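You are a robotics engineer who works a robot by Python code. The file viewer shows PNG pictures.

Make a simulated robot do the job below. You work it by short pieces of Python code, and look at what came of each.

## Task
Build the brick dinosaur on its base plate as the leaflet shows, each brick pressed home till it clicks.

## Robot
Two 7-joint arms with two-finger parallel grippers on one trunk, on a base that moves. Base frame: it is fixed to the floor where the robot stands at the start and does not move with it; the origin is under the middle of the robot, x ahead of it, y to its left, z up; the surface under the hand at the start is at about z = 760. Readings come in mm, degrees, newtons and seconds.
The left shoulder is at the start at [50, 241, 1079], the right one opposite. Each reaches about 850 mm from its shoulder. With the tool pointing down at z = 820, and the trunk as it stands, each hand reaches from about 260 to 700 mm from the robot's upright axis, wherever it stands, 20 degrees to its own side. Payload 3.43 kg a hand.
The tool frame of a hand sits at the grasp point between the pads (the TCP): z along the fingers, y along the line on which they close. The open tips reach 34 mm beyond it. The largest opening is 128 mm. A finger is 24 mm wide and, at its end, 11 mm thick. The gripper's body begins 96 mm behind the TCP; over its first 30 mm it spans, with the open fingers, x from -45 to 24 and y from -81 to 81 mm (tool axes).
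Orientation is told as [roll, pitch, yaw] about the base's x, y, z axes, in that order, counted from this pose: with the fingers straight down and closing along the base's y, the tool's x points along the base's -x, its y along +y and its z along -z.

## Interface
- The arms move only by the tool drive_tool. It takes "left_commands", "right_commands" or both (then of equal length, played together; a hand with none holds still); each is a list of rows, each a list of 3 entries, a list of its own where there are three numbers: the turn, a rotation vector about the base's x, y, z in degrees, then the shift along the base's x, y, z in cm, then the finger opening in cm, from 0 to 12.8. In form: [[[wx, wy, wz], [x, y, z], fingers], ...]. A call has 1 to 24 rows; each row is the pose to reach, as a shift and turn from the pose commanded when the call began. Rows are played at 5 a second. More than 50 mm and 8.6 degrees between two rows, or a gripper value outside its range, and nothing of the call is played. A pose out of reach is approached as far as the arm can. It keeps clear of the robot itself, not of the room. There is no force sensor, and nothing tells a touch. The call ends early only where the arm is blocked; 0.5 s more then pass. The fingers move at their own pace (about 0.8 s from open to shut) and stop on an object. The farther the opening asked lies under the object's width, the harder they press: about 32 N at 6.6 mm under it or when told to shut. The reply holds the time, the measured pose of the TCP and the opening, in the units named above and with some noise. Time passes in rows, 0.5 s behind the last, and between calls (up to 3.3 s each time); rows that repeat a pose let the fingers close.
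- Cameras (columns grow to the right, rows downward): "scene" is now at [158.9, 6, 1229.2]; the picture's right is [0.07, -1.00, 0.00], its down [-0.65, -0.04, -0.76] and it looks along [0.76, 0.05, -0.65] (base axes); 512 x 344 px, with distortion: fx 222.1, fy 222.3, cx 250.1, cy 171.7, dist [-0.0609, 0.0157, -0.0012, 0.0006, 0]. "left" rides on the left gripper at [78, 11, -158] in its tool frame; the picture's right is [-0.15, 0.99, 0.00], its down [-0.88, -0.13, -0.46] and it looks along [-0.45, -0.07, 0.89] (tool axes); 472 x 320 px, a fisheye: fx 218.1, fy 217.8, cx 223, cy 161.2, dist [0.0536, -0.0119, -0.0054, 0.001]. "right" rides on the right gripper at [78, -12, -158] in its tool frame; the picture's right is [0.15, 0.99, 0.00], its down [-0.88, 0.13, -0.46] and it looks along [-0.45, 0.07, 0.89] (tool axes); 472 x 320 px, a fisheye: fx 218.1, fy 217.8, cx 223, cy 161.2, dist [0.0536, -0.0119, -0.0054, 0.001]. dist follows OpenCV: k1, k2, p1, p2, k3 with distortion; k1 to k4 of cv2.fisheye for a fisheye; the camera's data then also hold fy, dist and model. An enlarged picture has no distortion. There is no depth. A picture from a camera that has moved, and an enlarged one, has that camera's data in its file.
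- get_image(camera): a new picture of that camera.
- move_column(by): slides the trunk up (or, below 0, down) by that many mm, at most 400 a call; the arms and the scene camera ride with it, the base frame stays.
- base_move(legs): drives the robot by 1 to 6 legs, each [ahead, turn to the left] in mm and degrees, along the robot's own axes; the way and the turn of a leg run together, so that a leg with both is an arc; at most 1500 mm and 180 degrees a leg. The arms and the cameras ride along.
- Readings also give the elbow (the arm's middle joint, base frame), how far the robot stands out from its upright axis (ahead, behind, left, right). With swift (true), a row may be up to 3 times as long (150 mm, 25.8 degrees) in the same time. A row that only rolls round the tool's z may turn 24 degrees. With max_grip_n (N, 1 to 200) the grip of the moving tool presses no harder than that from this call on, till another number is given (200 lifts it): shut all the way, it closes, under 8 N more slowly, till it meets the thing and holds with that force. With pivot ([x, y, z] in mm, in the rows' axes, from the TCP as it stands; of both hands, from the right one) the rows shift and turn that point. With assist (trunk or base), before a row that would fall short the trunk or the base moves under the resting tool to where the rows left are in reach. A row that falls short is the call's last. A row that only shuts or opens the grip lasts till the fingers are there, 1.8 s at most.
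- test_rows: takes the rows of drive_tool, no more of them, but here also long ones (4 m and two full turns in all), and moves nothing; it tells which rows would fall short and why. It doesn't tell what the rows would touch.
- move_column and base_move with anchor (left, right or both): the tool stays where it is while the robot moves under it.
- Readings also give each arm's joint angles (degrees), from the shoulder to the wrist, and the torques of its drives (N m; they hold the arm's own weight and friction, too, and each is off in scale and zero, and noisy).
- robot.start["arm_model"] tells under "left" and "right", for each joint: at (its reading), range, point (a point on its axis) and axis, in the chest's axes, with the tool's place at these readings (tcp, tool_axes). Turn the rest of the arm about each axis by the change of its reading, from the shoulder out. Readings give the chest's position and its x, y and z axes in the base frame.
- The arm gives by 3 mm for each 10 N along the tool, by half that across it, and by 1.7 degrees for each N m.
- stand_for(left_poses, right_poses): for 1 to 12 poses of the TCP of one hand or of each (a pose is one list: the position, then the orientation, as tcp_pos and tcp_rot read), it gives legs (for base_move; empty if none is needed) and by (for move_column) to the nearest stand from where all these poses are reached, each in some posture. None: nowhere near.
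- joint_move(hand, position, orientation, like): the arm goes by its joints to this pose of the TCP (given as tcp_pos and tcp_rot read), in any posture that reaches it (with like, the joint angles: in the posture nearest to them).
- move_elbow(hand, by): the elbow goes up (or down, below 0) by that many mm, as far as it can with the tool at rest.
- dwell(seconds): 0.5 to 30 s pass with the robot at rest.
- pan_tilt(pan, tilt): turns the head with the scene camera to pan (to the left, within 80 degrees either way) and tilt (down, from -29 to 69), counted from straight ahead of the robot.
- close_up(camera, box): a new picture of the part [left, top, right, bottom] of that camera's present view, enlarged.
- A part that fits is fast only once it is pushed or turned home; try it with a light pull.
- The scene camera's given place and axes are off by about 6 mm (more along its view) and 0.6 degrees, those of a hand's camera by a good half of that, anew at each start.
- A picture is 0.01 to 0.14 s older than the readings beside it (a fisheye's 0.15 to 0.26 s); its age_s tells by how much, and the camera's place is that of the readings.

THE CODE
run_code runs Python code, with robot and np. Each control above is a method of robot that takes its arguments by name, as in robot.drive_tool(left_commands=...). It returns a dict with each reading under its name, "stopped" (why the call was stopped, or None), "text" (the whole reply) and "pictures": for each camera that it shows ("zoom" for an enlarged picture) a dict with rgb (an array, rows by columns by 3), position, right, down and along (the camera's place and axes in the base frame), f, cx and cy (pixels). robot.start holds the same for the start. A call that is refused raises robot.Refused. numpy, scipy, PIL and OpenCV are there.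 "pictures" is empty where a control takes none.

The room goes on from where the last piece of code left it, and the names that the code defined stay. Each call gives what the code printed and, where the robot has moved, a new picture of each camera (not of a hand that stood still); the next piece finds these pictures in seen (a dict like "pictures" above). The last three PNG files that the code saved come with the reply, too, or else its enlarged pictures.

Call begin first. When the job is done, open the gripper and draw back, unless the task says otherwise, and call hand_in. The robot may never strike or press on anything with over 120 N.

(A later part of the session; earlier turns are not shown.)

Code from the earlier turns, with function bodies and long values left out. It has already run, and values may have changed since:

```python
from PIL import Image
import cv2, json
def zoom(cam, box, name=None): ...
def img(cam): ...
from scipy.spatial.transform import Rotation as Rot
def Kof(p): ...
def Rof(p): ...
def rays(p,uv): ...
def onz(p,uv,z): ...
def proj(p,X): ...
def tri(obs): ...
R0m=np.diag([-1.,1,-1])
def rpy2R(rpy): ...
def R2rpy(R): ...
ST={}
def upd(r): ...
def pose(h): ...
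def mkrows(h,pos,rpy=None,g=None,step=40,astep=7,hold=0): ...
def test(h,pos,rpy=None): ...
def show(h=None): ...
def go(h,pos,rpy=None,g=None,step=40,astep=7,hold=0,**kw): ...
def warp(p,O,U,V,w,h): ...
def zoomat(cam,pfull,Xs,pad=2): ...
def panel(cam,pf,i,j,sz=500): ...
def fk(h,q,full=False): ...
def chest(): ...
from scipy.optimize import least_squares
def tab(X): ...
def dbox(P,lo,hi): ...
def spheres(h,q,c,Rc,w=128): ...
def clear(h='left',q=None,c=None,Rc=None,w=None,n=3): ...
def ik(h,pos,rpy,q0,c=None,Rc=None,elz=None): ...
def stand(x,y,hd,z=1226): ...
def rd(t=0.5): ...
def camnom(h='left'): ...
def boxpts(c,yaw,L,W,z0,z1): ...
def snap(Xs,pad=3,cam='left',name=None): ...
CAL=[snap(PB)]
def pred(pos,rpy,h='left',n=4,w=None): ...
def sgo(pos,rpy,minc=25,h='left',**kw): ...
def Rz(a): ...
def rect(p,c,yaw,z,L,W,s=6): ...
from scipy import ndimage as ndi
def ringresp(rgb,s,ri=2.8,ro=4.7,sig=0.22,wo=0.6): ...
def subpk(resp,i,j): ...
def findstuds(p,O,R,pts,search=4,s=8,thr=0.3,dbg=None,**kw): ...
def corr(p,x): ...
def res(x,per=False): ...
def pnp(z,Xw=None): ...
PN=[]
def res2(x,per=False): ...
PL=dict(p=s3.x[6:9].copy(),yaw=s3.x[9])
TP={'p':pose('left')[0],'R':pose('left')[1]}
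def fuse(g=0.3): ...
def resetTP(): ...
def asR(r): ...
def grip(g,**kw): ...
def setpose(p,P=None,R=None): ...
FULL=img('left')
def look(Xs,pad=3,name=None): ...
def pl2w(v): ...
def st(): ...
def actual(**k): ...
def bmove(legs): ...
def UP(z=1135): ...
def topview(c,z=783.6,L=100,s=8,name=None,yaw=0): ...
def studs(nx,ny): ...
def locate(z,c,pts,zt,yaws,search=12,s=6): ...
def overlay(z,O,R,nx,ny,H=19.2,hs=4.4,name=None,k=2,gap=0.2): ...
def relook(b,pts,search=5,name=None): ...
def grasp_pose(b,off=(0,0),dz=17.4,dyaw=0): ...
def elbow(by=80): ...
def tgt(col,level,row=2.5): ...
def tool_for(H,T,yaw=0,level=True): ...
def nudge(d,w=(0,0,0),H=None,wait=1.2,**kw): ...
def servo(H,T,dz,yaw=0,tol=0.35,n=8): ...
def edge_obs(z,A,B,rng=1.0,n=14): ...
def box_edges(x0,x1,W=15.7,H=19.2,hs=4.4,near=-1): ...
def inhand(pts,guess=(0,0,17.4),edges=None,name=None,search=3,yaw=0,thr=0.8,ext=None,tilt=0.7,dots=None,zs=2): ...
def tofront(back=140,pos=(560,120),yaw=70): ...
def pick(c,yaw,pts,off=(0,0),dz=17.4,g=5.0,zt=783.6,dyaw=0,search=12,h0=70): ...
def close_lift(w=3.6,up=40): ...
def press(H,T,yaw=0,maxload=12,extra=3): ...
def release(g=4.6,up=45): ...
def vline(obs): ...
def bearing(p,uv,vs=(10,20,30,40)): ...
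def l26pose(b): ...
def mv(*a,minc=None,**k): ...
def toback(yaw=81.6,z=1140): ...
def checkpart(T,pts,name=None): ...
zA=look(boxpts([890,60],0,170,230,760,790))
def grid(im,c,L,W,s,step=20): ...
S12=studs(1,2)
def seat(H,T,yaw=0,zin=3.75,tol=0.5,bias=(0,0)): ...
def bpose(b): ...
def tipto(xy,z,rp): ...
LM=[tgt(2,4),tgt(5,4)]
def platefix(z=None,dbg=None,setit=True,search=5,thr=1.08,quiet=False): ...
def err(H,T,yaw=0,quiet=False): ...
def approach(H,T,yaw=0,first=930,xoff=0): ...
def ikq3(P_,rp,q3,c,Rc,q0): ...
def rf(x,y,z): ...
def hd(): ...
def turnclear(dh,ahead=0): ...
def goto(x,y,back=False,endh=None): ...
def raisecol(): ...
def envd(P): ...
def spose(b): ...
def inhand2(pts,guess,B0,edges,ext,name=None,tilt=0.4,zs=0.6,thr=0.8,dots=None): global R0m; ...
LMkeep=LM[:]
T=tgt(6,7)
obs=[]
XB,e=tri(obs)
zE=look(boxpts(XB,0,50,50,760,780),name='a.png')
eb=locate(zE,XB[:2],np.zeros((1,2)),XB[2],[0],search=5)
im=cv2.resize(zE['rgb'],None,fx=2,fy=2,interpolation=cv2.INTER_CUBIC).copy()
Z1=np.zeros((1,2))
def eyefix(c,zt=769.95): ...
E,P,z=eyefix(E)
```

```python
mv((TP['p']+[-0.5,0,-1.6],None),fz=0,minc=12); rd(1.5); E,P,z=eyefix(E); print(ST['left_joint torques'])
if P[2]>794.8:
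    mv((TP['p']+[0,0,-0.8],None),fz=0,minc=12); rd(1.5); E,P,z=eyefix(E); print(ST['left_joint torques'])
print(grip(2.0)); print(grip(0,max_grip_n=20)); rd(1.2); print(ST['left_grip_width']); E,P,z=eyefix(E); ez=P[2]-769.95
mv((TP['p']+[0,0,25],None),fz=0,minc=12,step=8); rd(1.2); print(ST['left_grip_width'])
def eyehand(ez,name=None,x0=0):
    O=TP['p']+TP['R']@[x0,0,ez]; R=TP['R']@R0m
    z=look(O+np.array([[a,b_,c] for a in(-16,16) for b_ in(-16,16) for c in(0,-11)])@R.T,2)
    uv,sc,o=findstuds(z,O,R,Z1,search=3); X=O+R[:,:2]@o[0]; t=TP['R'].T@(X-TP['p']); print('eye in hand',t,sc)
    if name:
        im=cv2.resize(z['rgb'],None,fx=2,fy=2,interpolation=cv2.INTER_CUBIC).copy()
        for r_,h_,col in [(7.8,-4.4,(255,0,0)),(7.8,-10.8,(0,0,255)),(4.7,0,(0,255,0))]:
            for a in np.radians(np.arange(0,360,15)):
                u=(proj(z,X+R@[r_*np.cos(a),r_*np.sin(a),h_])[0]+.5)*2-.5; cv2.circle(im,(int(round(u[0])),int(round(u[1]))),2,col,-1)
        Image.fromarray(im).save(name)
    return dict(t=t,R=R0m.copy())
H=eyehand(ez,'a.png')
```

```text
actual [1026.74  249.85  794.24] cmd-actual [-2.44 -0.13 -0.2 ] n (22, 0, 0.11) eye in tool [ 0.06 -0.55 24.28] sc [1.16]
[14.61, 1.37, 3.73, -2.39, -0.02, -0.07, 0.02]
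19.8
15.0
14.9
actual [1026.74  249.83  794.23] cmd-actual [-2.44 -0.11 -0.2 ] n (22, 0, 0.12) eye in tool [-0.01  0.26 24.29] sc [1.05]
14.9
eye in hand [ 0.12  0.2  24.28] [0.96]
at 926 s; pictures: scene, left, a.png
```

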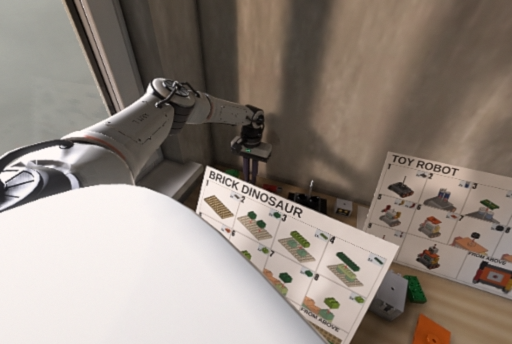

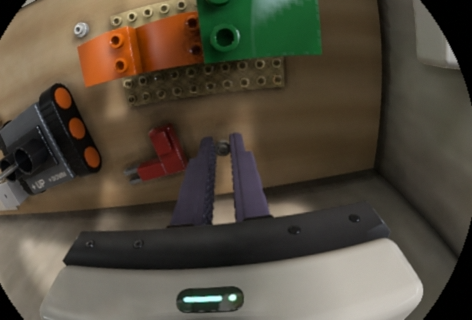

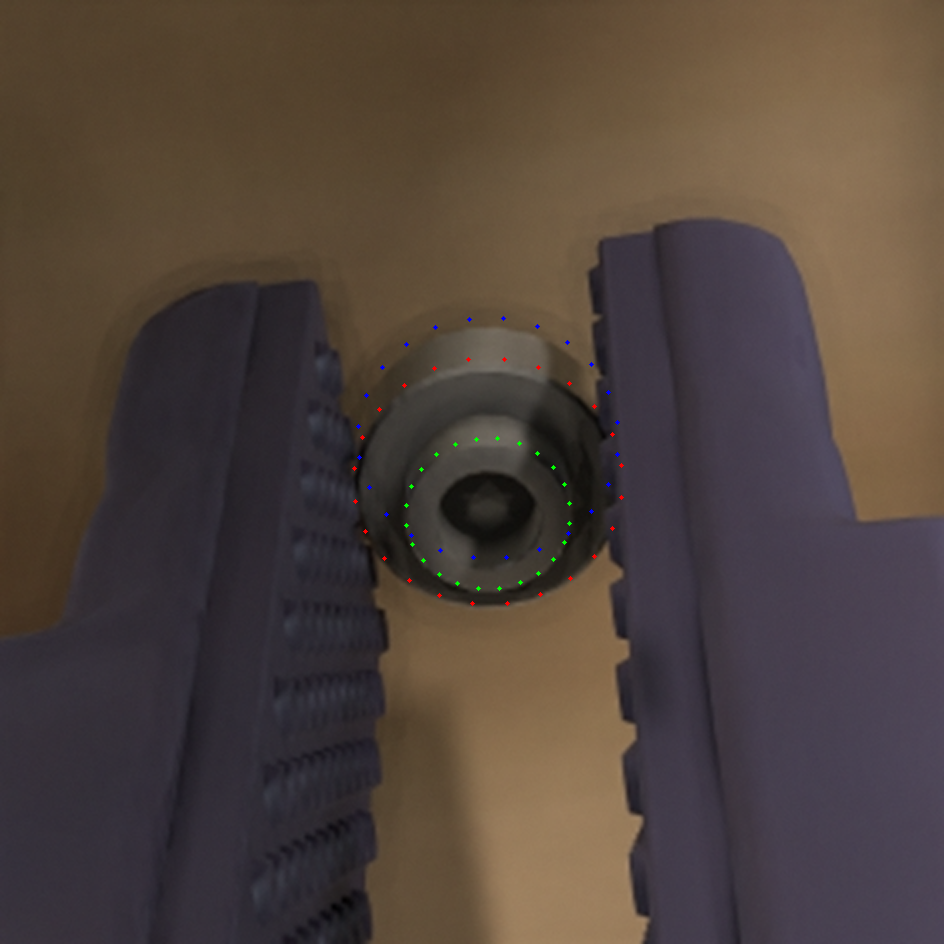

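```python
mv((TP['p']+[-5,0,140],None),([985,235,1030],None),([955,225,1040],[0,0,83]),fz=0.5,minc=12); rd(1.2)
def circ_obs(z,O,R,r,h,angs,rng,sign=0):
    im=np.log(z['rgb'].astype(np.float32).sum(2)+30); out=[]; pxmm=z['f']/np.linalg.norm(O-z['position']); offs=np.arange(-rng*pxmm-1.5,rng*pxmm+1.51,0.2)
    for a0 in angs:
        aa=np.radians(a0+np.linspace(-6,6,7)); Xl=np.c_[r*np.cos(aa),r*np.sin(aa),np.full(7,h)]; uv=proj(z,O+Xl@R.T)
        t=uv[-1]-uv[0]; t/=np.linalg.norm(t); n_=np.array([-t[1],t[0]]); 
        if n_@(uv[3]-proj(z,O+R@[0,0,h])[0])<0: n_=-n_
        m=(uv[:,None,:]+offs[None,:,None]*n_).astype(np.float32); pr=ndi.gaussian_filter1d(cv2.remap(im,m[...,0],m[...,1],cv2.INTER_CUBIC).mean(0),3,order=1)*5
        g=np.abs(pr) if sign==0 else pr*sign; i=np.argmax(g[7:-7])+7
        if g[i]>0.015 and 7<i<len(g)-8: out.append((Xl[3],uv[3]+offs[i]*n_,n_))
    return out
def eyefit(z,O,R,name=None,rb=7.8):
    y=np.zeros(4); M=lambda y:(O+R@[y[0],y[1],0],R@Rot.from_rotvec([0,y[2],0],degrees=True).as_matrix()); mm=np.linalg.norm(O-z['position'])/z['f']
    for rng in (0.9,0.6,0.4,0.3):
        O_,R_=M(y); ob=circ_obs(z,O_,R_,2.8,0,range(90,271,15),rng)+circ_obs(z,O_,R_,4.7,0,range(-90,91,15),rng)
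        n0=len(ob); ob+=circ_obs(z,O_,R_,rb+y[3],-4.4,list(range(-60,61,12))+list(range(120,241,12)),rng); rr=y[3]
        def f(y):
            O_,R_=M(y); return np.r_[[(proj(z,O_+R_@(X*([1,1,1] if i<n0 else [(rb+y[3])/(rb+rr)]*2+[1])))[0]-u)@n_*mm/0.05 for i,(X,u,n_) in enumerate(ob)],y[3]/0.1]
        t=least_squares(f,y,loss='cauchy',f_scale=1.5); y=t.x
    O_,R_=M(y); print('eyefit',y,'n',len(ob),'med',round(float(np.median(np.abs(t.fun))*0.05),3))
    if name:
        im=cv2.resize(z['rgb'],None,fx=2,fy=2,interpolation=cv2.INTER_CUBIC); im=(255*(im/im.max())**0.8).astype(np.uint8).copy()
        for r_,h_,col in [(rb+y[3],-4.4,(255,0,0)),(rb+y[3],-10.8,(0,0,255)),(4.7,0,(0,255,0)),(2.8,0,(255,255,0))]:
            for a in np.radians(np.arange(0,360,20)):
                u=(proj(z,O_+R_@[r_*np.cos(a),r_*np.sin(a),h_])[0]+.5)*2-.5; cv2.circle(im,(int(round(u[0])),int(round(u[1]))),1,col,-1)
        Image.fromarray(im).save(name)
    return O_,R_,y
def eyehand(t0,name=None):
    O=TP['p']+TP['R']@np.array(t0,float); R=TP['R']@R0m
    z=look(O+np.array([[a,b_,c] for a in(-13,13) for b_ in(-13,13) for c in(0,-11)])@R.T,1)
    O_,R_,y=eyefit(z,O,R,name); t=TP['R'].T@(O_-TP['p']); print('eye in hand',t,'w',ST['left_grip_width']); return dict(t=t,R=TP['R'].T@R_,y=y)
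print('on table:'); _=eyefit(zE,eb['p'],Rz(-7),'b.png')
H=eyehand([0,0.2,ez],'a.png')
```

```text
on table:
eyefit [ 0.09 -0.08 -1.44 -0.03] n 47 med 0.03
eyefit [ 0.07 -0.09 -1.61 -0.07] n 42 med 0.032
eye in hand [-0.07  0.11 24.28] w 14.9
at 932 s; pictures: scene, left, b.png, a.png
```

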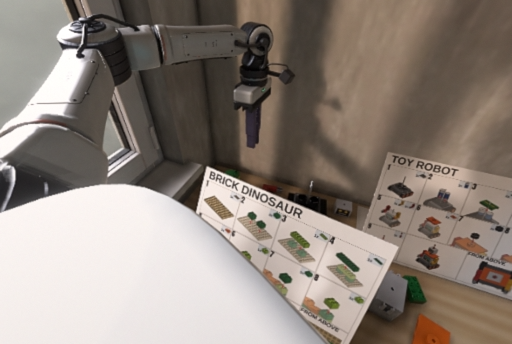

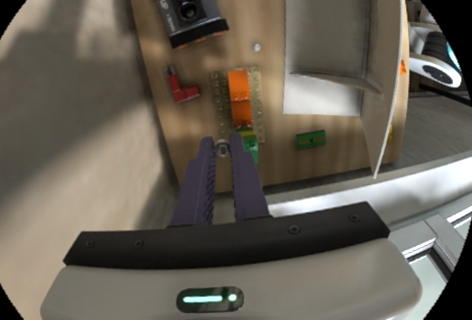

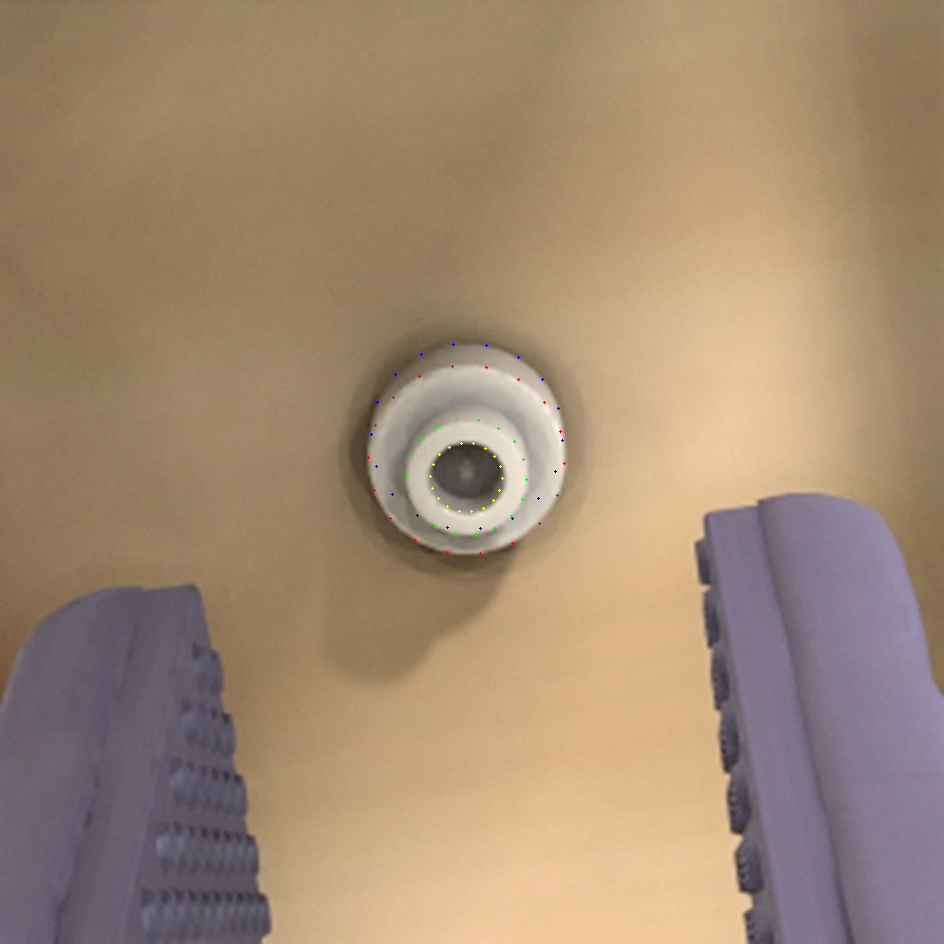

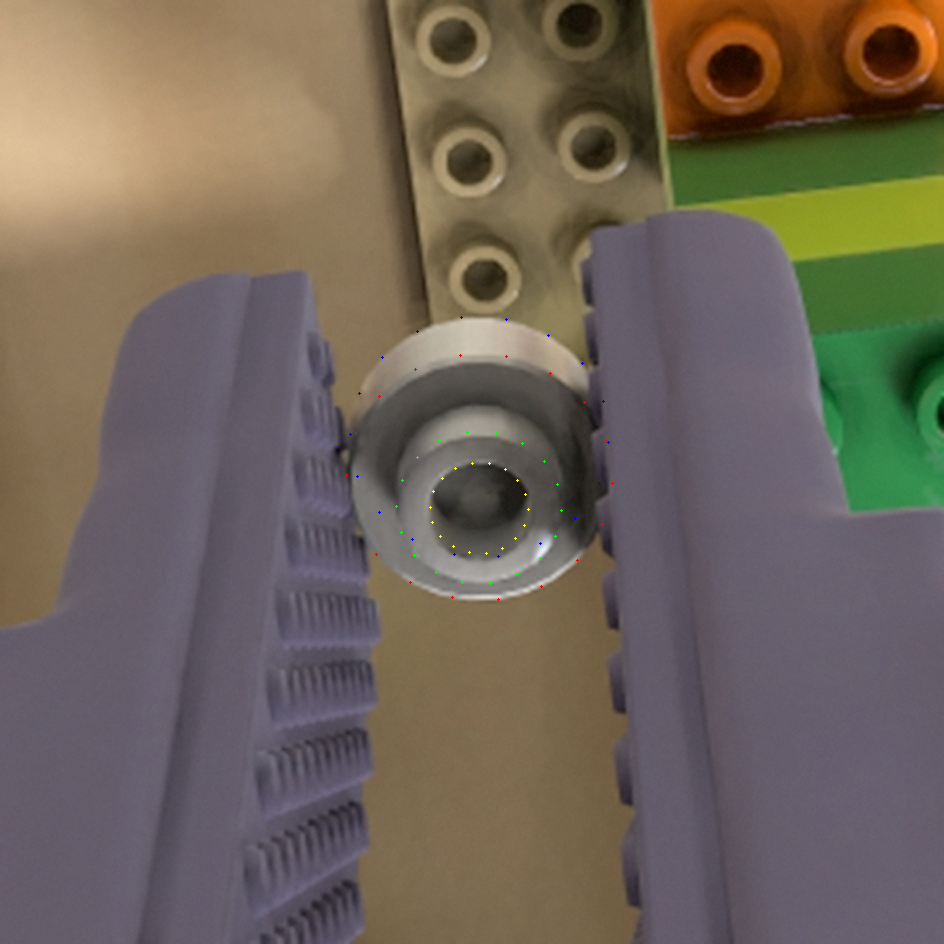

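```python
H=dict(t=np.array([0,0.15,ez]),R=R0m.copy())
REF=[None]
def err(H,T,yaw=0,quiet=False):
    pr=TP['p'].copy(); pr[2]=pose('left')[0][2]
    z=setpose(zoomat('left',setpose(FULL,pr),boxpts(PL['p'],PL['yaw'],165,100,765,771),2),pr)
    P,R,q=platefix(z,setit=False,quiet=True,search=4); Rp=Rz(PL['yaw'])
    O=Rp.T@(P+R@H['t']-PL['p']); w=Rot.from_matrix(Rp.T@R@H['R']@Rz(yaw).T).as_rotvec(degrees=True); e=O-T; s_=''
    if REF[0] is not None:
        z2=setpose(zoomat('left',setpose(FULL,P,R),boxpts(pl2w(tgt(6,7)),PL['yaw'],40,56,895,925),2),P,R); PL['z2']=z2
        uv,sc,o=findstuds(z2,pl2w(REF[0]),Rp,Z1,search=1.0)
        if sc[0]>0.85: PL['refoff']=o[0]
        e[:2]-=PL.get('refoff',0); s_=f'ref {o[0]} {sc[0]:.2f}'
    PL['over']=float((P-TP['p'])[2]); 
    if not quiet: print('err',e,'rot',w,'cmd-actual',Rp.T@(TP['p']-P),'n',PL['n'],s_)
    return e,w
T=tgt(6,7,3)+[0,0,6.4]; REF[0]=tgt(6,7,2); PL['refoff']=np.zeros(2)
mv(([945,240,1040],[0,0,171.6]),fz=0.5); approach(H,T,yaw=90,first=1000)
_=eyehand(H['t']); ok=seat(H,T,yaw=90,tol=0.4); print(ok); Image.fromarray(cv2.resize(PL['z2']['rgb'],None,fx=2,fy=2,interpolation=cv2.INTER_CUBIC)).save('a.png'); st()
```

```text
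elbow [698.3, 466.2, 1271.6] [139.8, 74.0, -146.0, 90.6, -77.8, 82.6, 34.8] [(48, 'window', 'elbow'), (72, 'back', 'cam'), (93, 'handle', 'upper')]
platefix n (28, 0, 0.17) lm res [] dP [-1.9  -0.2  -0.38] dR [-0.24 -0.19  0.09] vs reading [-2.01 -0.68 -0.71]
platefix n (24, 0, 0.16) lm res [] dP [ 0.19  0.25 -0.16] dR [ 0.    0.04 -0.11] vs reading [-2.28 -0.83 -0.12]
platefix n (23, 0, 0.16) lm res [] dP [ 0.69 -0.22  0.35] dR [ 0.06  0.15 -0.12] vs reading [-0.37 -0.9  -0.71]
TP [926.03 274.8  949.29] [ -0.03  -0.15 171.49] w 14.9 q [125.1, 75.7, -138.2, 91.0, -81.9, 76.2, 36.0] [(47, 'window', 'elbow'), (70, 'leaf', 'body'), (72, 'back', 'cam')]
eyefit [ 0.12 -0.03 -2.19 -0.49] n 43 med 0.044
eye in hand [-0.12  0.12 24.28] w 14.9
err [-0.16 -0.31 14.3 ] rot [ 0.03 -0.05 -0.11] cmd-actual [ 0.12 -0.4   0.05] n (23, 0, 0.15) ref [-0.06  0.  ] 1.14
err [-0.46  0.86  7.37] rot [ 0.06 -0.02 -0.11] cmd-actual [ 0.49 -1.11 -0.22] n (23, 0, 0.15) ref [ 0.01 -0.16] 1.13
err [-0.34 -0.38  6.65] rot [ 0.04  0.   -0.1 ] cmd-actual [ 0.64 -0.48 -0.15] n (23, 0, 0.14) ref [ 0.   -0.08] 1.15
err [-0.46 -0.46  6.69] rot [ 0.17 -0.05 -0.11] cmd-actual [ 0.98  0.1  -0.39] n (23, 0, 0.14) ref [ 0.01 -0.3 ] 1.14
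err [-1.38 -0.79  5.55] rot [ 0.14 -0.14 -0.15] cmd-actual [2.43 0.83 0.52] n (21, 0, 0.12) ref [-0.22 -0.43] 1.16
err [-0.49 -0.52  6.75] rot [ 0.07 -0.11 -0.12] cmd-actual [ 2.33  0.7  -0.23] n (23, 0, 0.15) ref [-0.19 -0.12] 1.13
err [-0.42 -0.42  6.56] rot [ 0.09 -0.04 -0.11] cmd-actual [ 2.37  1.02 -0.31] n (23, 0, 0.16) ref [-0.03 -0.22] 1.13
err [-0.95  0.45  6.63] rot [ 0.06 -0.08 -0.12] cmd-actual [ 3.19  0.33 -0.54] n (23, 0, 0.17) ref [-0.05 -0.17] 1.15
err [-0.05 -0.15  3.49] rot [ 0.29 -0.15 -0.14] cmd-actual [ 3.07  1.31 -1.02] n (21, 0, 0.13) ref [-0.23 -0.72] 1.21
True
TP [925.42 277.76 937.4 ] [ -0.03  -0.15 171.49] w 14.9 q [114.5, 77.7, -126.0, 90.9, -85.0, 78.2, 36.3] [(44, 'window', 'elbow'), (66, 'leaf', 'body'), (75, 'back', 'cam')]
at 957 s; pictures: scene, left, a.png
```

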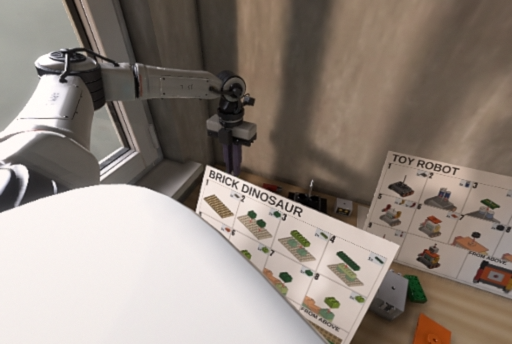

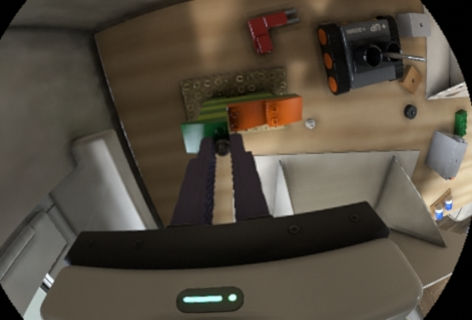

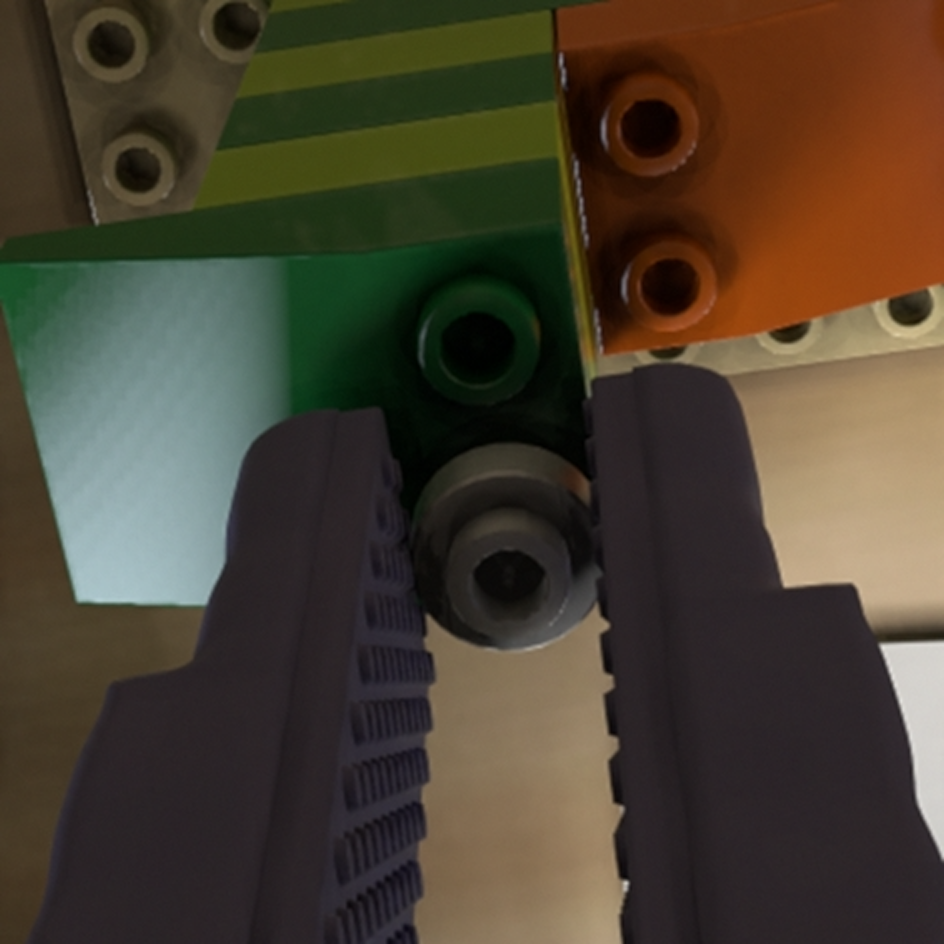

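```python
P,R,q=platefix(setit=False); print('reading',pose('left')[0],'cmd',TP['p'],'chest',ST['chest position'],ST['left_joint torques'])
z=setpose(zoomat('left',setpose(FULL,P,R),boxpts([870,140],0,60,60,760,776),2),P,R)
print('eye A now (plate-fixed)',locate(z,(870,140),Z1,769.95,[0],search=8))
obs=[]
for c_,(t,R_) in zip(CAL,PN):
    q=dict(c_); q['position']=pl2w(t); q['right'],q['down'],q['along']=(Rz(PL['yaw'])@R_).T
    u=proj(q,[870,140,770])[0]
    if u.min()<15 or u.max()>457: continue
    uv,sc,o=findstuds(q,np.array([870,140,769.95]),np.eye(3),Z1,search=4); print('at first',o[0]+[870,140],sc)
print('in zA',locate(zA,(870,140),Z1,769.95,[0],search=6))
```

```text
platefix n (21, 0, 0.12) lm res [] dP [ 0.78 -3.26  1.02] dR [ 0.15  0.09 -0.02] vs reading [-1.6  -2.3   1.13]
reading [927.8 276.8 937.3] cmd [925.42 277.76 937.4 ] chest [295.8, 92.0, 1211.9] [8.53, -4.77, 5.78, -0.53, 0.06, -0.1, 0.03]
eye A now (plate-fixed) {'sc': array([1.26], dtype=float32), 'p': array([867.23, 140.37, 769.95]), 'yaw': 0}
in zA {'sc': array([1.2], dtype=float32), 'p': array([869.35, 142.91, 769.95]), 'yaw': 0}
at 957 s; pictures: 1429_zoom.png, 1430_zoom.png
```

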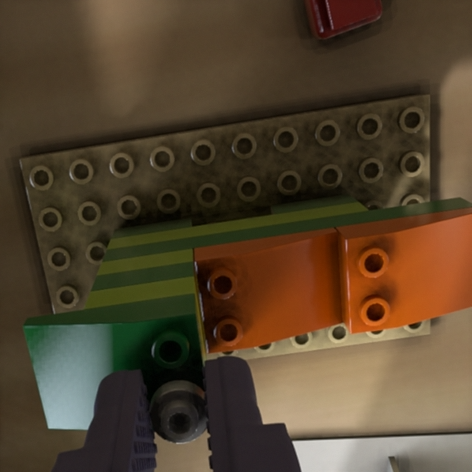

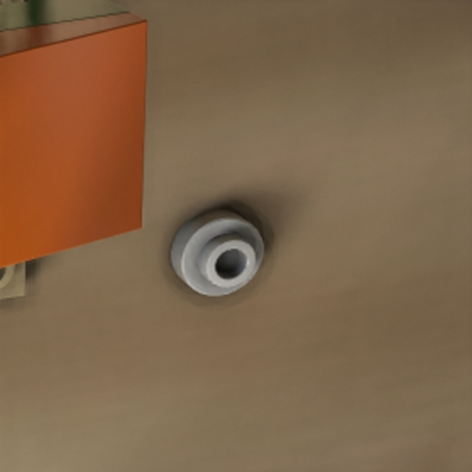

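```python
def press_eye(H,T,yaw):
    for i in range(7):
        nudge([0,0,-1.5]); e,w=err(H,T,yaw); load=PL['over']-PL['base']
        if e[2]<0.6:
            nudge([0,0,-2]); err(H,T,yaw); print('home; load mm',round(PL['over']-PL['base'],1)); return True
        if load>6.5: print('not home',load); return False
ok=press_eye(H,T,90); _=eyehand(H['t'],'a.png')
```

```text
err [-0.02 -0.05  2.86] rot [ 0.24 -0.03 -0.1 ] cmd-actual [ 2.72  1.19 -1.89] n (22, 0, 0.14) ref [ 0.03 -0.72] 1.24
err [-0.02  0.    1.  ] rot [ 0.05 -0.15 -0.12] cmd-actual [ 3.01  0.7  -1.53] n (21, 0, 0.11) ref [-0.2  -0.36] 1.24
err [0.02 0.03 0.13] rot [ 0.12  0.06 -0.14] cmd-actual [ 2.59  1.05 -2.16] n (21, 0, 0.14) ref [ 0.1  -0.71] 1.25
err [-0.04  0.03  0.13] rot [-0.19 -0.14 -0.13] cmd-actual [ 3.07  0.54 -4.16] n (21, 0, 0.12) ref [-0.25 -0.34] 1.24
home; load mm 3.6
eyefit [ 0.06 -0.05  0.51 -0.11] n 44 med 0.029
eye in hand [-0.06  0.1  24.28] w 14.9
at 963 s; pictures: scene, left, a.png
```

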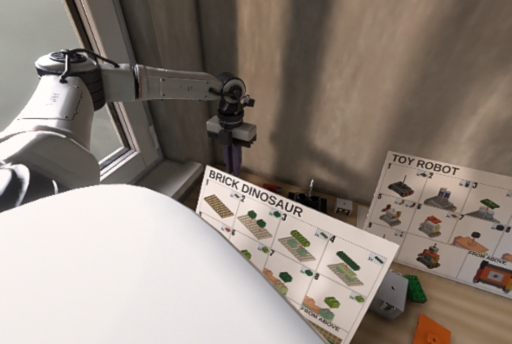

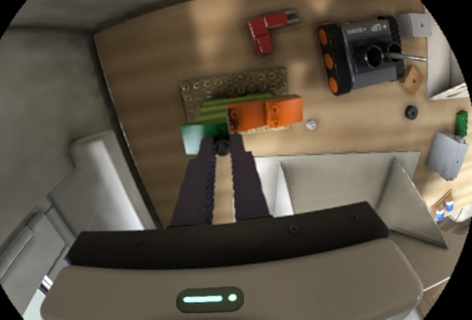

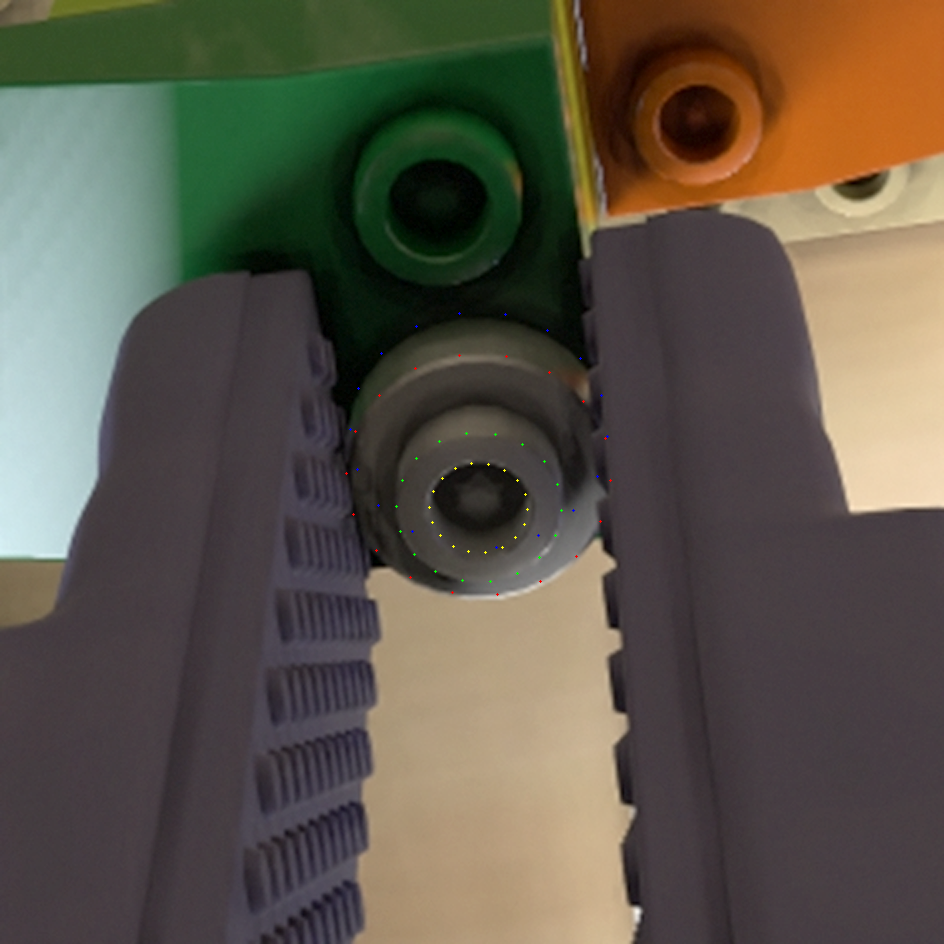

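```python
release(g=2.6); REF[0]=None
mv(([925,200,1030],None),fz=0.5); raisecol(); st()
mv(([885,145,950],[0,0,172]),g=2.8,fz=0); elbow(100); rd(1.2); fuse(0.8); st(); print(ST['chest position'])
c,Rc=chest()
for pit in (0,-5):
    for q3 in (-140,-125):
        R=rpy2R([0,pit,172]); q,e=ikq3(np.array([870,143,761])-34*R[:,2],[0,pit,172],q3,c,Rc,np.array(ST['left_joint angles'])); print(pit,q.round(),clear('left',q,w=28))
```

```text
platefix n (23, 0, 0.18) lm res [] dP [ 0.07 -3.68 -0.58] dR [ 0.31 -0.15  0.01] vs reading [-2.01 -1.12 -0.45]
column raised 18.0
TP [ 929.    201.53 1047.75] [ -0.58  -0.18 171.41] w 26.0 q [118.5, 67.0, -117.6, 88.7, -79.4, 89.7, 44.2] [(63, 'back', 'cam'), (83, 'window', 'elbow'), (117, 'leaf', 'fing')]
elbow [746.9, 376.3, 1324.3] [124.1, 54.2, -146.0, 97.5, -71.8, 61.8, 54.7] [(54, 'leaf', 'body'), (98, 'back', 'cam'), (116, 'ant', 'fing')]
TP [885.64 144.76 950.08] [  0.16  -0.32 171.92] w 27.8 q [124.0, 54.3, -145.9, 97.5, -71.9, 61.8, 54.7] [(54, 'leaf', 'body'), (98, 'back', 'cam'), (116, 'ant', 'fing')]
[297.6, 92.1, 1228.8]
0 [  97.   50. -140.   90.  -84.   46.   61.] [(25, 'leaf', 'fore'), (76, 'ant', 'cam'), (114, 'back', 'cam')]
0 [  88.   55. -125.   90.  -91.   53.   62.] [(17, 'leaf', 'fore'), (76, 'ant', 'cam'), (114, 'back', 'cam')]
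-5 [  96.   47. -140.   84.  -72.   49.   52.] [(39, 'leaf', 'fore'), (67, 'ant', 'cam'), (97, 'back', 'cam')]
-5 [  88.   52. -125.   84.  -82.   56.   54.] [(30, 'leaf', 'fore'), (67, 'ant', 'cam'), (97, 'back', 'cam')]
at 975 s; pictures: scene, right, left, 1455_zoom.png
```

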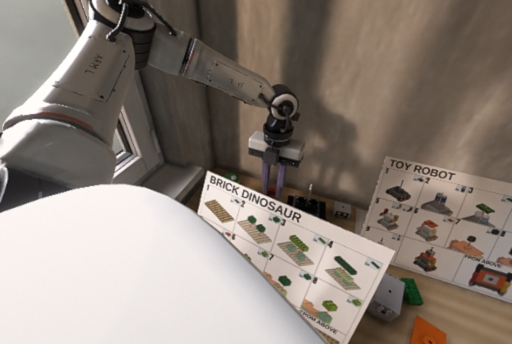

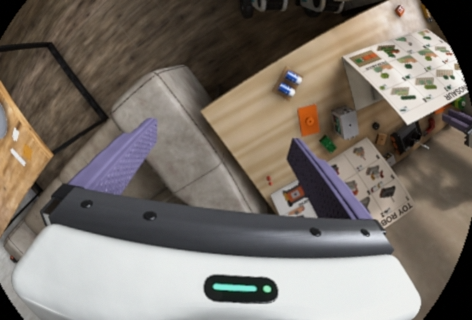

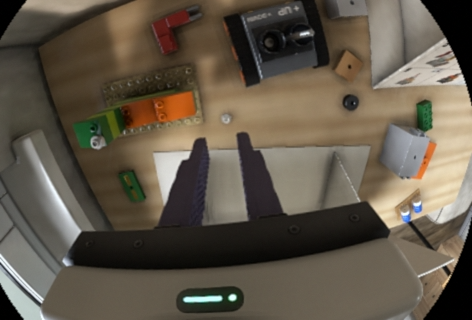

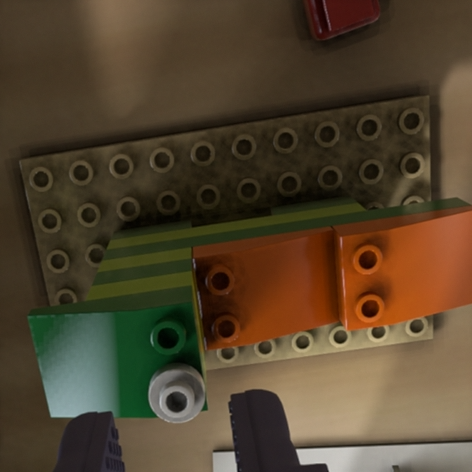

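```python
RE=rpy2R([0,-4,171.6]); 
def ptip(E,ztip): return np.array([E[0],E[1],ztip])-34*RE[:,2]
E=np.array([867.2,140.4,769.95]); platefix(search=6)
mv((ptip(E,825),RE),fz=0,minc=12); elbow(100); rd(1.2); E,P,z=eyefix(E); st()
mv((TP['p']+ptip(E,780)-P,None),fz=0,minc=12,step=20); rd(1.2); E,P,z=eyefix(E); st()
mv((TP['p']+ptip(E,764)-P,None),fz=0,minc=12,step=8); rd(1.2); E,P,z=eyefix(E)
mv((TP['p']+(ptip(E,760.9)-P)*[0.6,0.6,1],None),fz=0,minc=12,step=8); rd(1.5); E,P,z=eyefix(E); st(); print('tip z',(P+34*RE[:,2])[2])
Image.fromarray(z['rgb']).save('a.png')
```

```text
platefix n (29, 0, 0.11) lm res [] dP [-2.05 -2.47  0.01] dR [-0.15 -0.13  0.07] vs reading [-2.21 -2.41 -0.01]
elbow [767.4, 347.0, 1279.9] [110.7, 50.3, -146.3, 92.4, -70.7, 52.7, 53.0] [(61, 'leaf', 'flange'), (99, 'ant', 'body'), (100, 'back', 'cam')]
actual [870.35 143.03 858.13] cmd-actual [-0.81 -2.98  0.79] n (21, 0, 0.12) eye in tool [ 3.75  2.67 88.15] sc [1.28]
TP [869.55 140.05 858.92] [  0.   -4.  171.6] w 27.8 q [110.7, 50.3, -146.2, 92.4, -70.8, 52.7, 53.0] [(61, 'leaf', 'flange'), (99, 'ant', 'body'), (100, 'back', 'cam')]
actual [870.86 138.86 812.86] cmd-actual [-1.89 -1.84  1.84] n (24, 0, 0.13) eye in tool [-0.53 -1.17 43.05] sc [1.03]
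TP [868.97 137.02 814.7 ] [  0.   -4.  171.6] w 27.8 q [98.3, 51.5, -135.7, 88.2, -77.5, 53.4, 54.6] [(42, 'leaf', 'fore'), (78, 'ant', 'cam'), (101, 'back', 'cam')]
actual [869.26 139.56 799.12] cmd-actual [-1.32 -1.38  0.63] n (24, 0, 0.12) eye in tool [ 0.08 -0.6  29.24] sc [1.16]
actual [869.19 140.49 794.87] cmd-actual [-0.97 -2.06  0.58] n (24, 0, 0.13) eye in tool [ 0.02  0.36 24.98] sc [1.15]
TP [868.22 138.43 795.45] [  0.   -4.  171.6] w 27.9 q [94.1, 52.2, -132.1, 87.1, -80.1, 53.4, 55.0] [(29, 'leaf', 'fore'), (68, 'ant', 'cam'), (102, 'back', 'cam')]
tip z 760.9545674679059
at 985 s; pictures: scene, left, a.png
```

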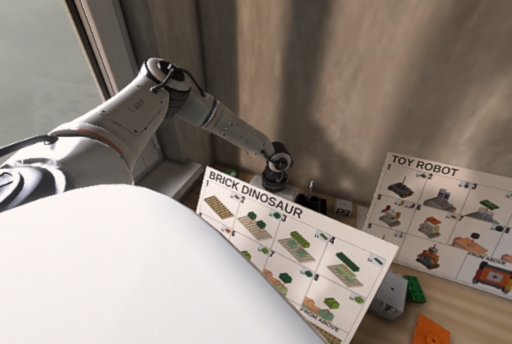

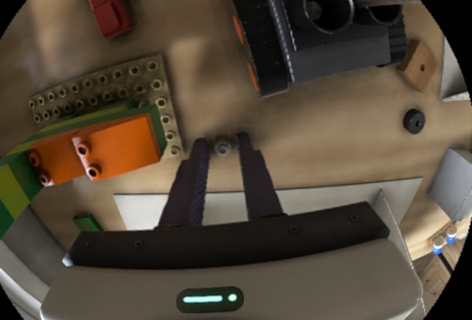

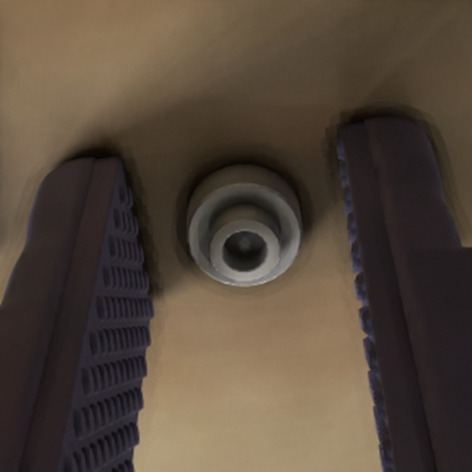

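```python
print(grip(2.0)); print(grip(0,max_grip_n=20)); rd(1.2); E,P,z=eyefix(E); t0=RE.T@(E-P); BE=RE.T@Rz(171.6)
mv((TP['p']+[0,0,60],None),([885,145,960],None),([930,200,1030],None),fz=0.5,minc=12,step=25); rd(1.2)
def eyehand(t0,name=None,B=R0m):
    O=TP['p']+TP['R']@np.array(t0,float); R=TP['R']@B
    z=look(O+np.array([[a,b_,c] for a in(-13,13) for b_ in(-13,13) for c in(0,-11)])@R.T,1)
    O_,R_,y=eyefit(z,O,R,name); t=TP['R'].T@(O_-TP['p']); print('eye in hand',t,'w',ST['left_grip_width']); return t
t1=eyehand(t0,'b.png',BE); H=dict(t=np.array([(t0[0]+t1[0])/2,0.15,t0[2]]),R=BE); print(H['t'])
T=tgt(6,7,2)+[0,0,6.4]; REF[0]=None
approach(H,T,yaw=90,first=1000)
REF[0]=tgt(6,7,3)+[0,0,6.4]; PL['refoff']=np.array([0,-0.2])
e,w=err(H,T,90); nudge([-e[0],-0.3-e[1],8.5-e[2]]); err(H,T,90)
Image.fromarray(cv2.resize(PL['z2']['rgb'],None,fx=2,fy=2,interpolation=cv2.INTER_CUBIC)).save('a.png')
```

```text
25.1
15.1
actual [869.25 140.43 794.98] cmd-actual [-1.03 -2.01  0.48] n (24, 0, 0.13) eye in tool [-0.05  0.11 25.09] sc [0.99]
eyefit [-0.01 -0.16 -2.21 -0.45] n 44 med 0.058
eye in hand [-0.05  0.05 25.09] w 15.1
[-0.06  0.15 25.09]
elbow [718.5, 443.5, 1288.8] [132.6, 67.5, -143.5, 81.1, -71.2, 83.3, 30.1] [(44, 'back', 'cam'), (73, 'window', 'elbow'), (108, 'wallL', 'fore')]
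platefix n (23, 0, 0.14) lm res [] dP [-1.08 -1.16 -0.38] dR [-0.05  0.03  0.17] vs reading [-0.85 -1.4  -0.41]
platefix n (21, 0, 0.12) lm res [] dP [-1.94  1.99  1.19] dR [-0.19 -0.08 -0.25] vs reading [-1.19 -0.19 -0.53]
platefix n (22, 0, 0.11) lm res [] dP [-0.15 -0.07  0.2 ] dR [-0.04  0.28  0.2 ] vs reading [-0.29 -1.25  0.18]
TP [942.81 272.35 949.88] [  0.08  -4.27 171.79] w 15.1 q [120.1, 70.0, -136.2, 81.5, -75.0, 77.9, 30.7] [(45, 'back', 'cam'), (69, 'window', 'elbow'), (93, 'leaf', 'body')]
err [ 0.18  0.28 14.24] rot [0.33 0.2  0.23] cmd-actual [-0.37  0.2  -0.03] n (24, 0, 0.14) ref [0.46 0.05] 0.84
err [-0.98 -1.33  8.57] rot [0.17 0.15 0.22] cmd-actual [ 0.5   1.25 -0.1 ] n (25, 0, 0.14) ref [ 0.14 -0.29] 1.16
at 1001 s; pictures: scene, left, b.png, a.png
```

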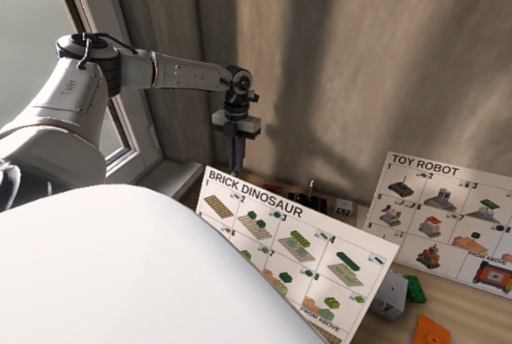

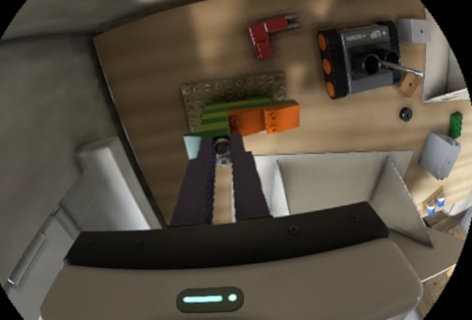

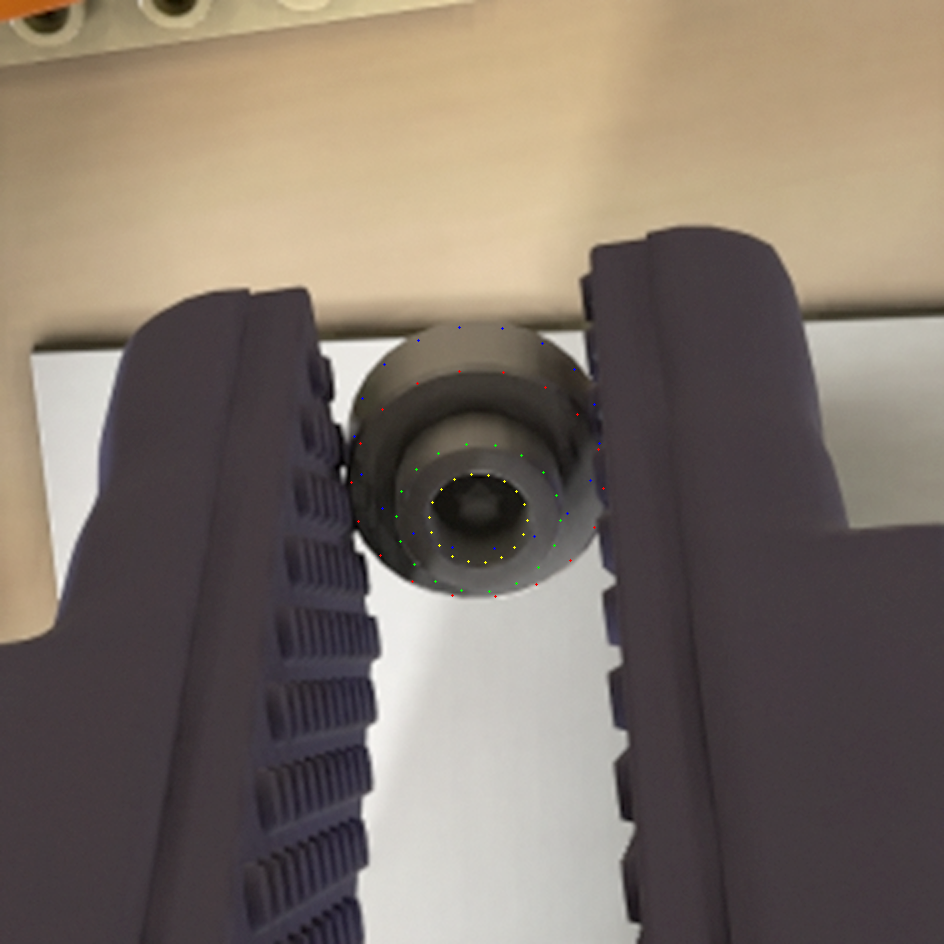

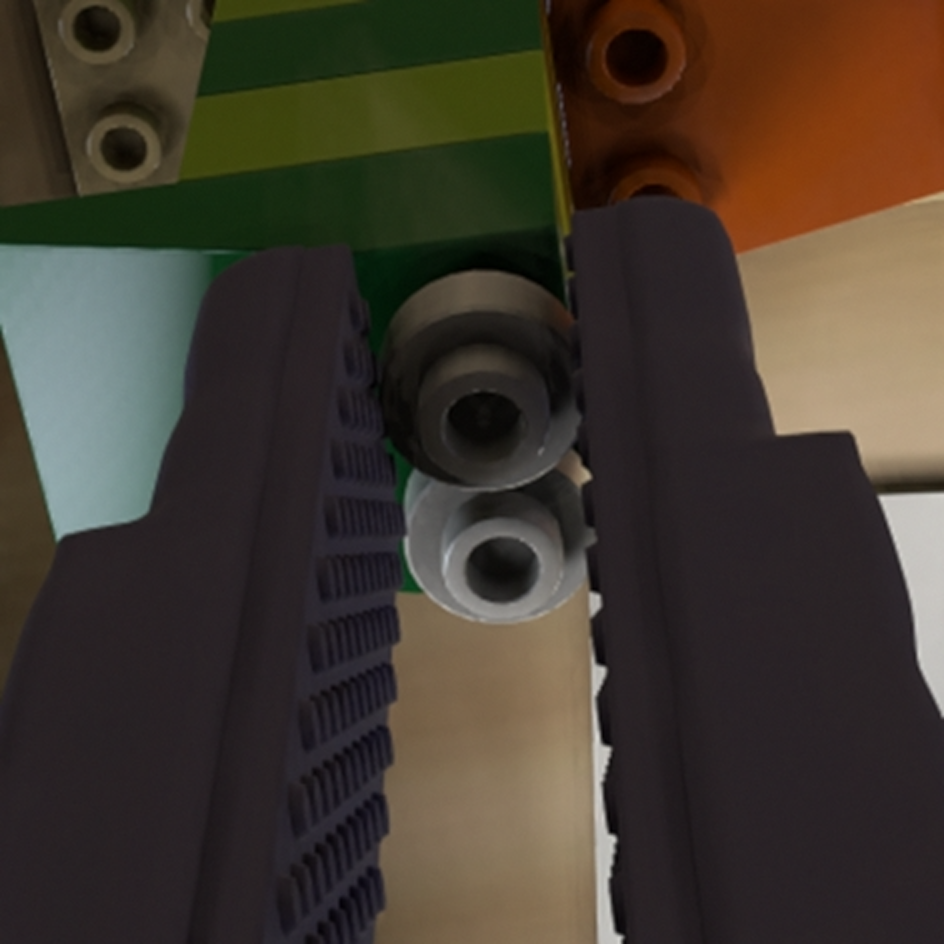

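```python
ok=seat(H,T,yaw=90,tol=0.4,bias=(0,-0.15)); print(ok)
if ok: ok=press_eye(H,T,90)
_=eyehand(H['t'],None,BE); Image.fromarray(cv2.resize(PL['z2']['rgb'],None,fx=2,fy=2,interpolation=cv2.INTER_CUBIC)).save('a.png')
```

```text
err [-0.98 -1.33  8.57] rot [0.18 0.16 0.23] cmd-actual [ 0.46  1.28 -0.11] n (25, 0, 0.14) ref [ 0.17 -0.31] 1.16
err [-0.14 -0.58  5.56] rot [0.13 0.1  0.2 ] cmd-actual [0.54 1.64 0.86] n (23, 0, 0.12) ref [ 0.16 -0.39] 1.14
err [-0.12 -0.57  5.58] rot [0.13 0.11 0.2 ] cmd-actual [0.59 1.9  1.29] n (23, 0, 0.12) ref [ 0.17 -0.4 ] 1.15
err [-0.48 -1.79  6.22] rot [0.18 0.13 0.21] cmd-actual [1.01 3.4  1.07] n (25, 0, 0.13) ref [ 0.17 -0.4 ] 1.16
err [-0.4  -0.68  5.55] rot [0.15 0.12 0.22] cmd-actual [1.26 3.37 1.79] n (24, 0, 0.13) ref [ 0.14 -0.5 ] 1.15
err [-0.45 -0.65  5.5 ] rot [0.15 0.1  0.21] cmd-actual [1.54 3.63 2.3 ] n (23, 0, 0.12) ref [ 0.15 -0.47] 1.15
err [0.38 0.68 6.35] rot [0.11 0.19 0.21] cmd-actual [0.76 2.51 1.93] n (24, 0, 0.13) ref [ 0.33 -0.4 ] 1.14
err [0.36 0.63 6.43] rot [0.12 0.16 0.21] cmd-actual [0.65 2.09 1.81] n (25, 0, 0.14) ref [ 0.25 -0.42] 1.13
err [ 0.75 -0.65  4.13] rot [0.18 0.22 0.23] cmd-actual [-0.02  2.9   0.81] n (25, 0, 0.15) ref [ 0.28 -0.25] 1.16
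err [-0.05 -0.15  3.31] rot [ 0.25  0.18 -0.27] cmd-actual [0.13 3.23 1.62] n (25, 0, 0.14) ref [ 0.21 -0.4 ] 1.16
True
err [-0.07 -0.13  3.05] rot [ 0.27  0.22 -0.08] cmd-actual [0.08 3.34 0.38] n (25, 0, 0.13) ref [ 0.27 -0.52] 1.16
err [-0.07 -0.11  2.6 ] rot [ 0.18  0.14 -0.06] cmd-actual [ 0.28  3.19 -0.67] n (25, 0, 0.12) ref [ 0.09 -0.42] 1.17
err [-0.06  0.    1.28] rot [-0.03  0.18 -0.08] cmd-actual [ 0.28  2.87 -0.85] n (23, 0, 0.13) ref [ 0.06 -0.32] 1.17
err [-0.03  0.03 -0.31] rot [ 0.1   0.25 -0.06] cmd-actual [-0.09  3.06 -0.76] n (25, 0, 0.14) ref [ 0.37 -0.48] 1.17
err [-0.04  0.05 -0.32] rot [-0.03  0.06 -0.08] cmd-actual [ 0.48  2.79 -2.76] n (24, 0, 0.11) ref [-0.11 -0.29] 1.17
home; load mm 4.6
eyefit [ 0.04 -0.06 -3.78 -0.4 ] n 43 med 0.069
eye in hand [-0.1   0.09 25.09] w 15.1
at 1026 s; pictures: scene, left, a.png
```

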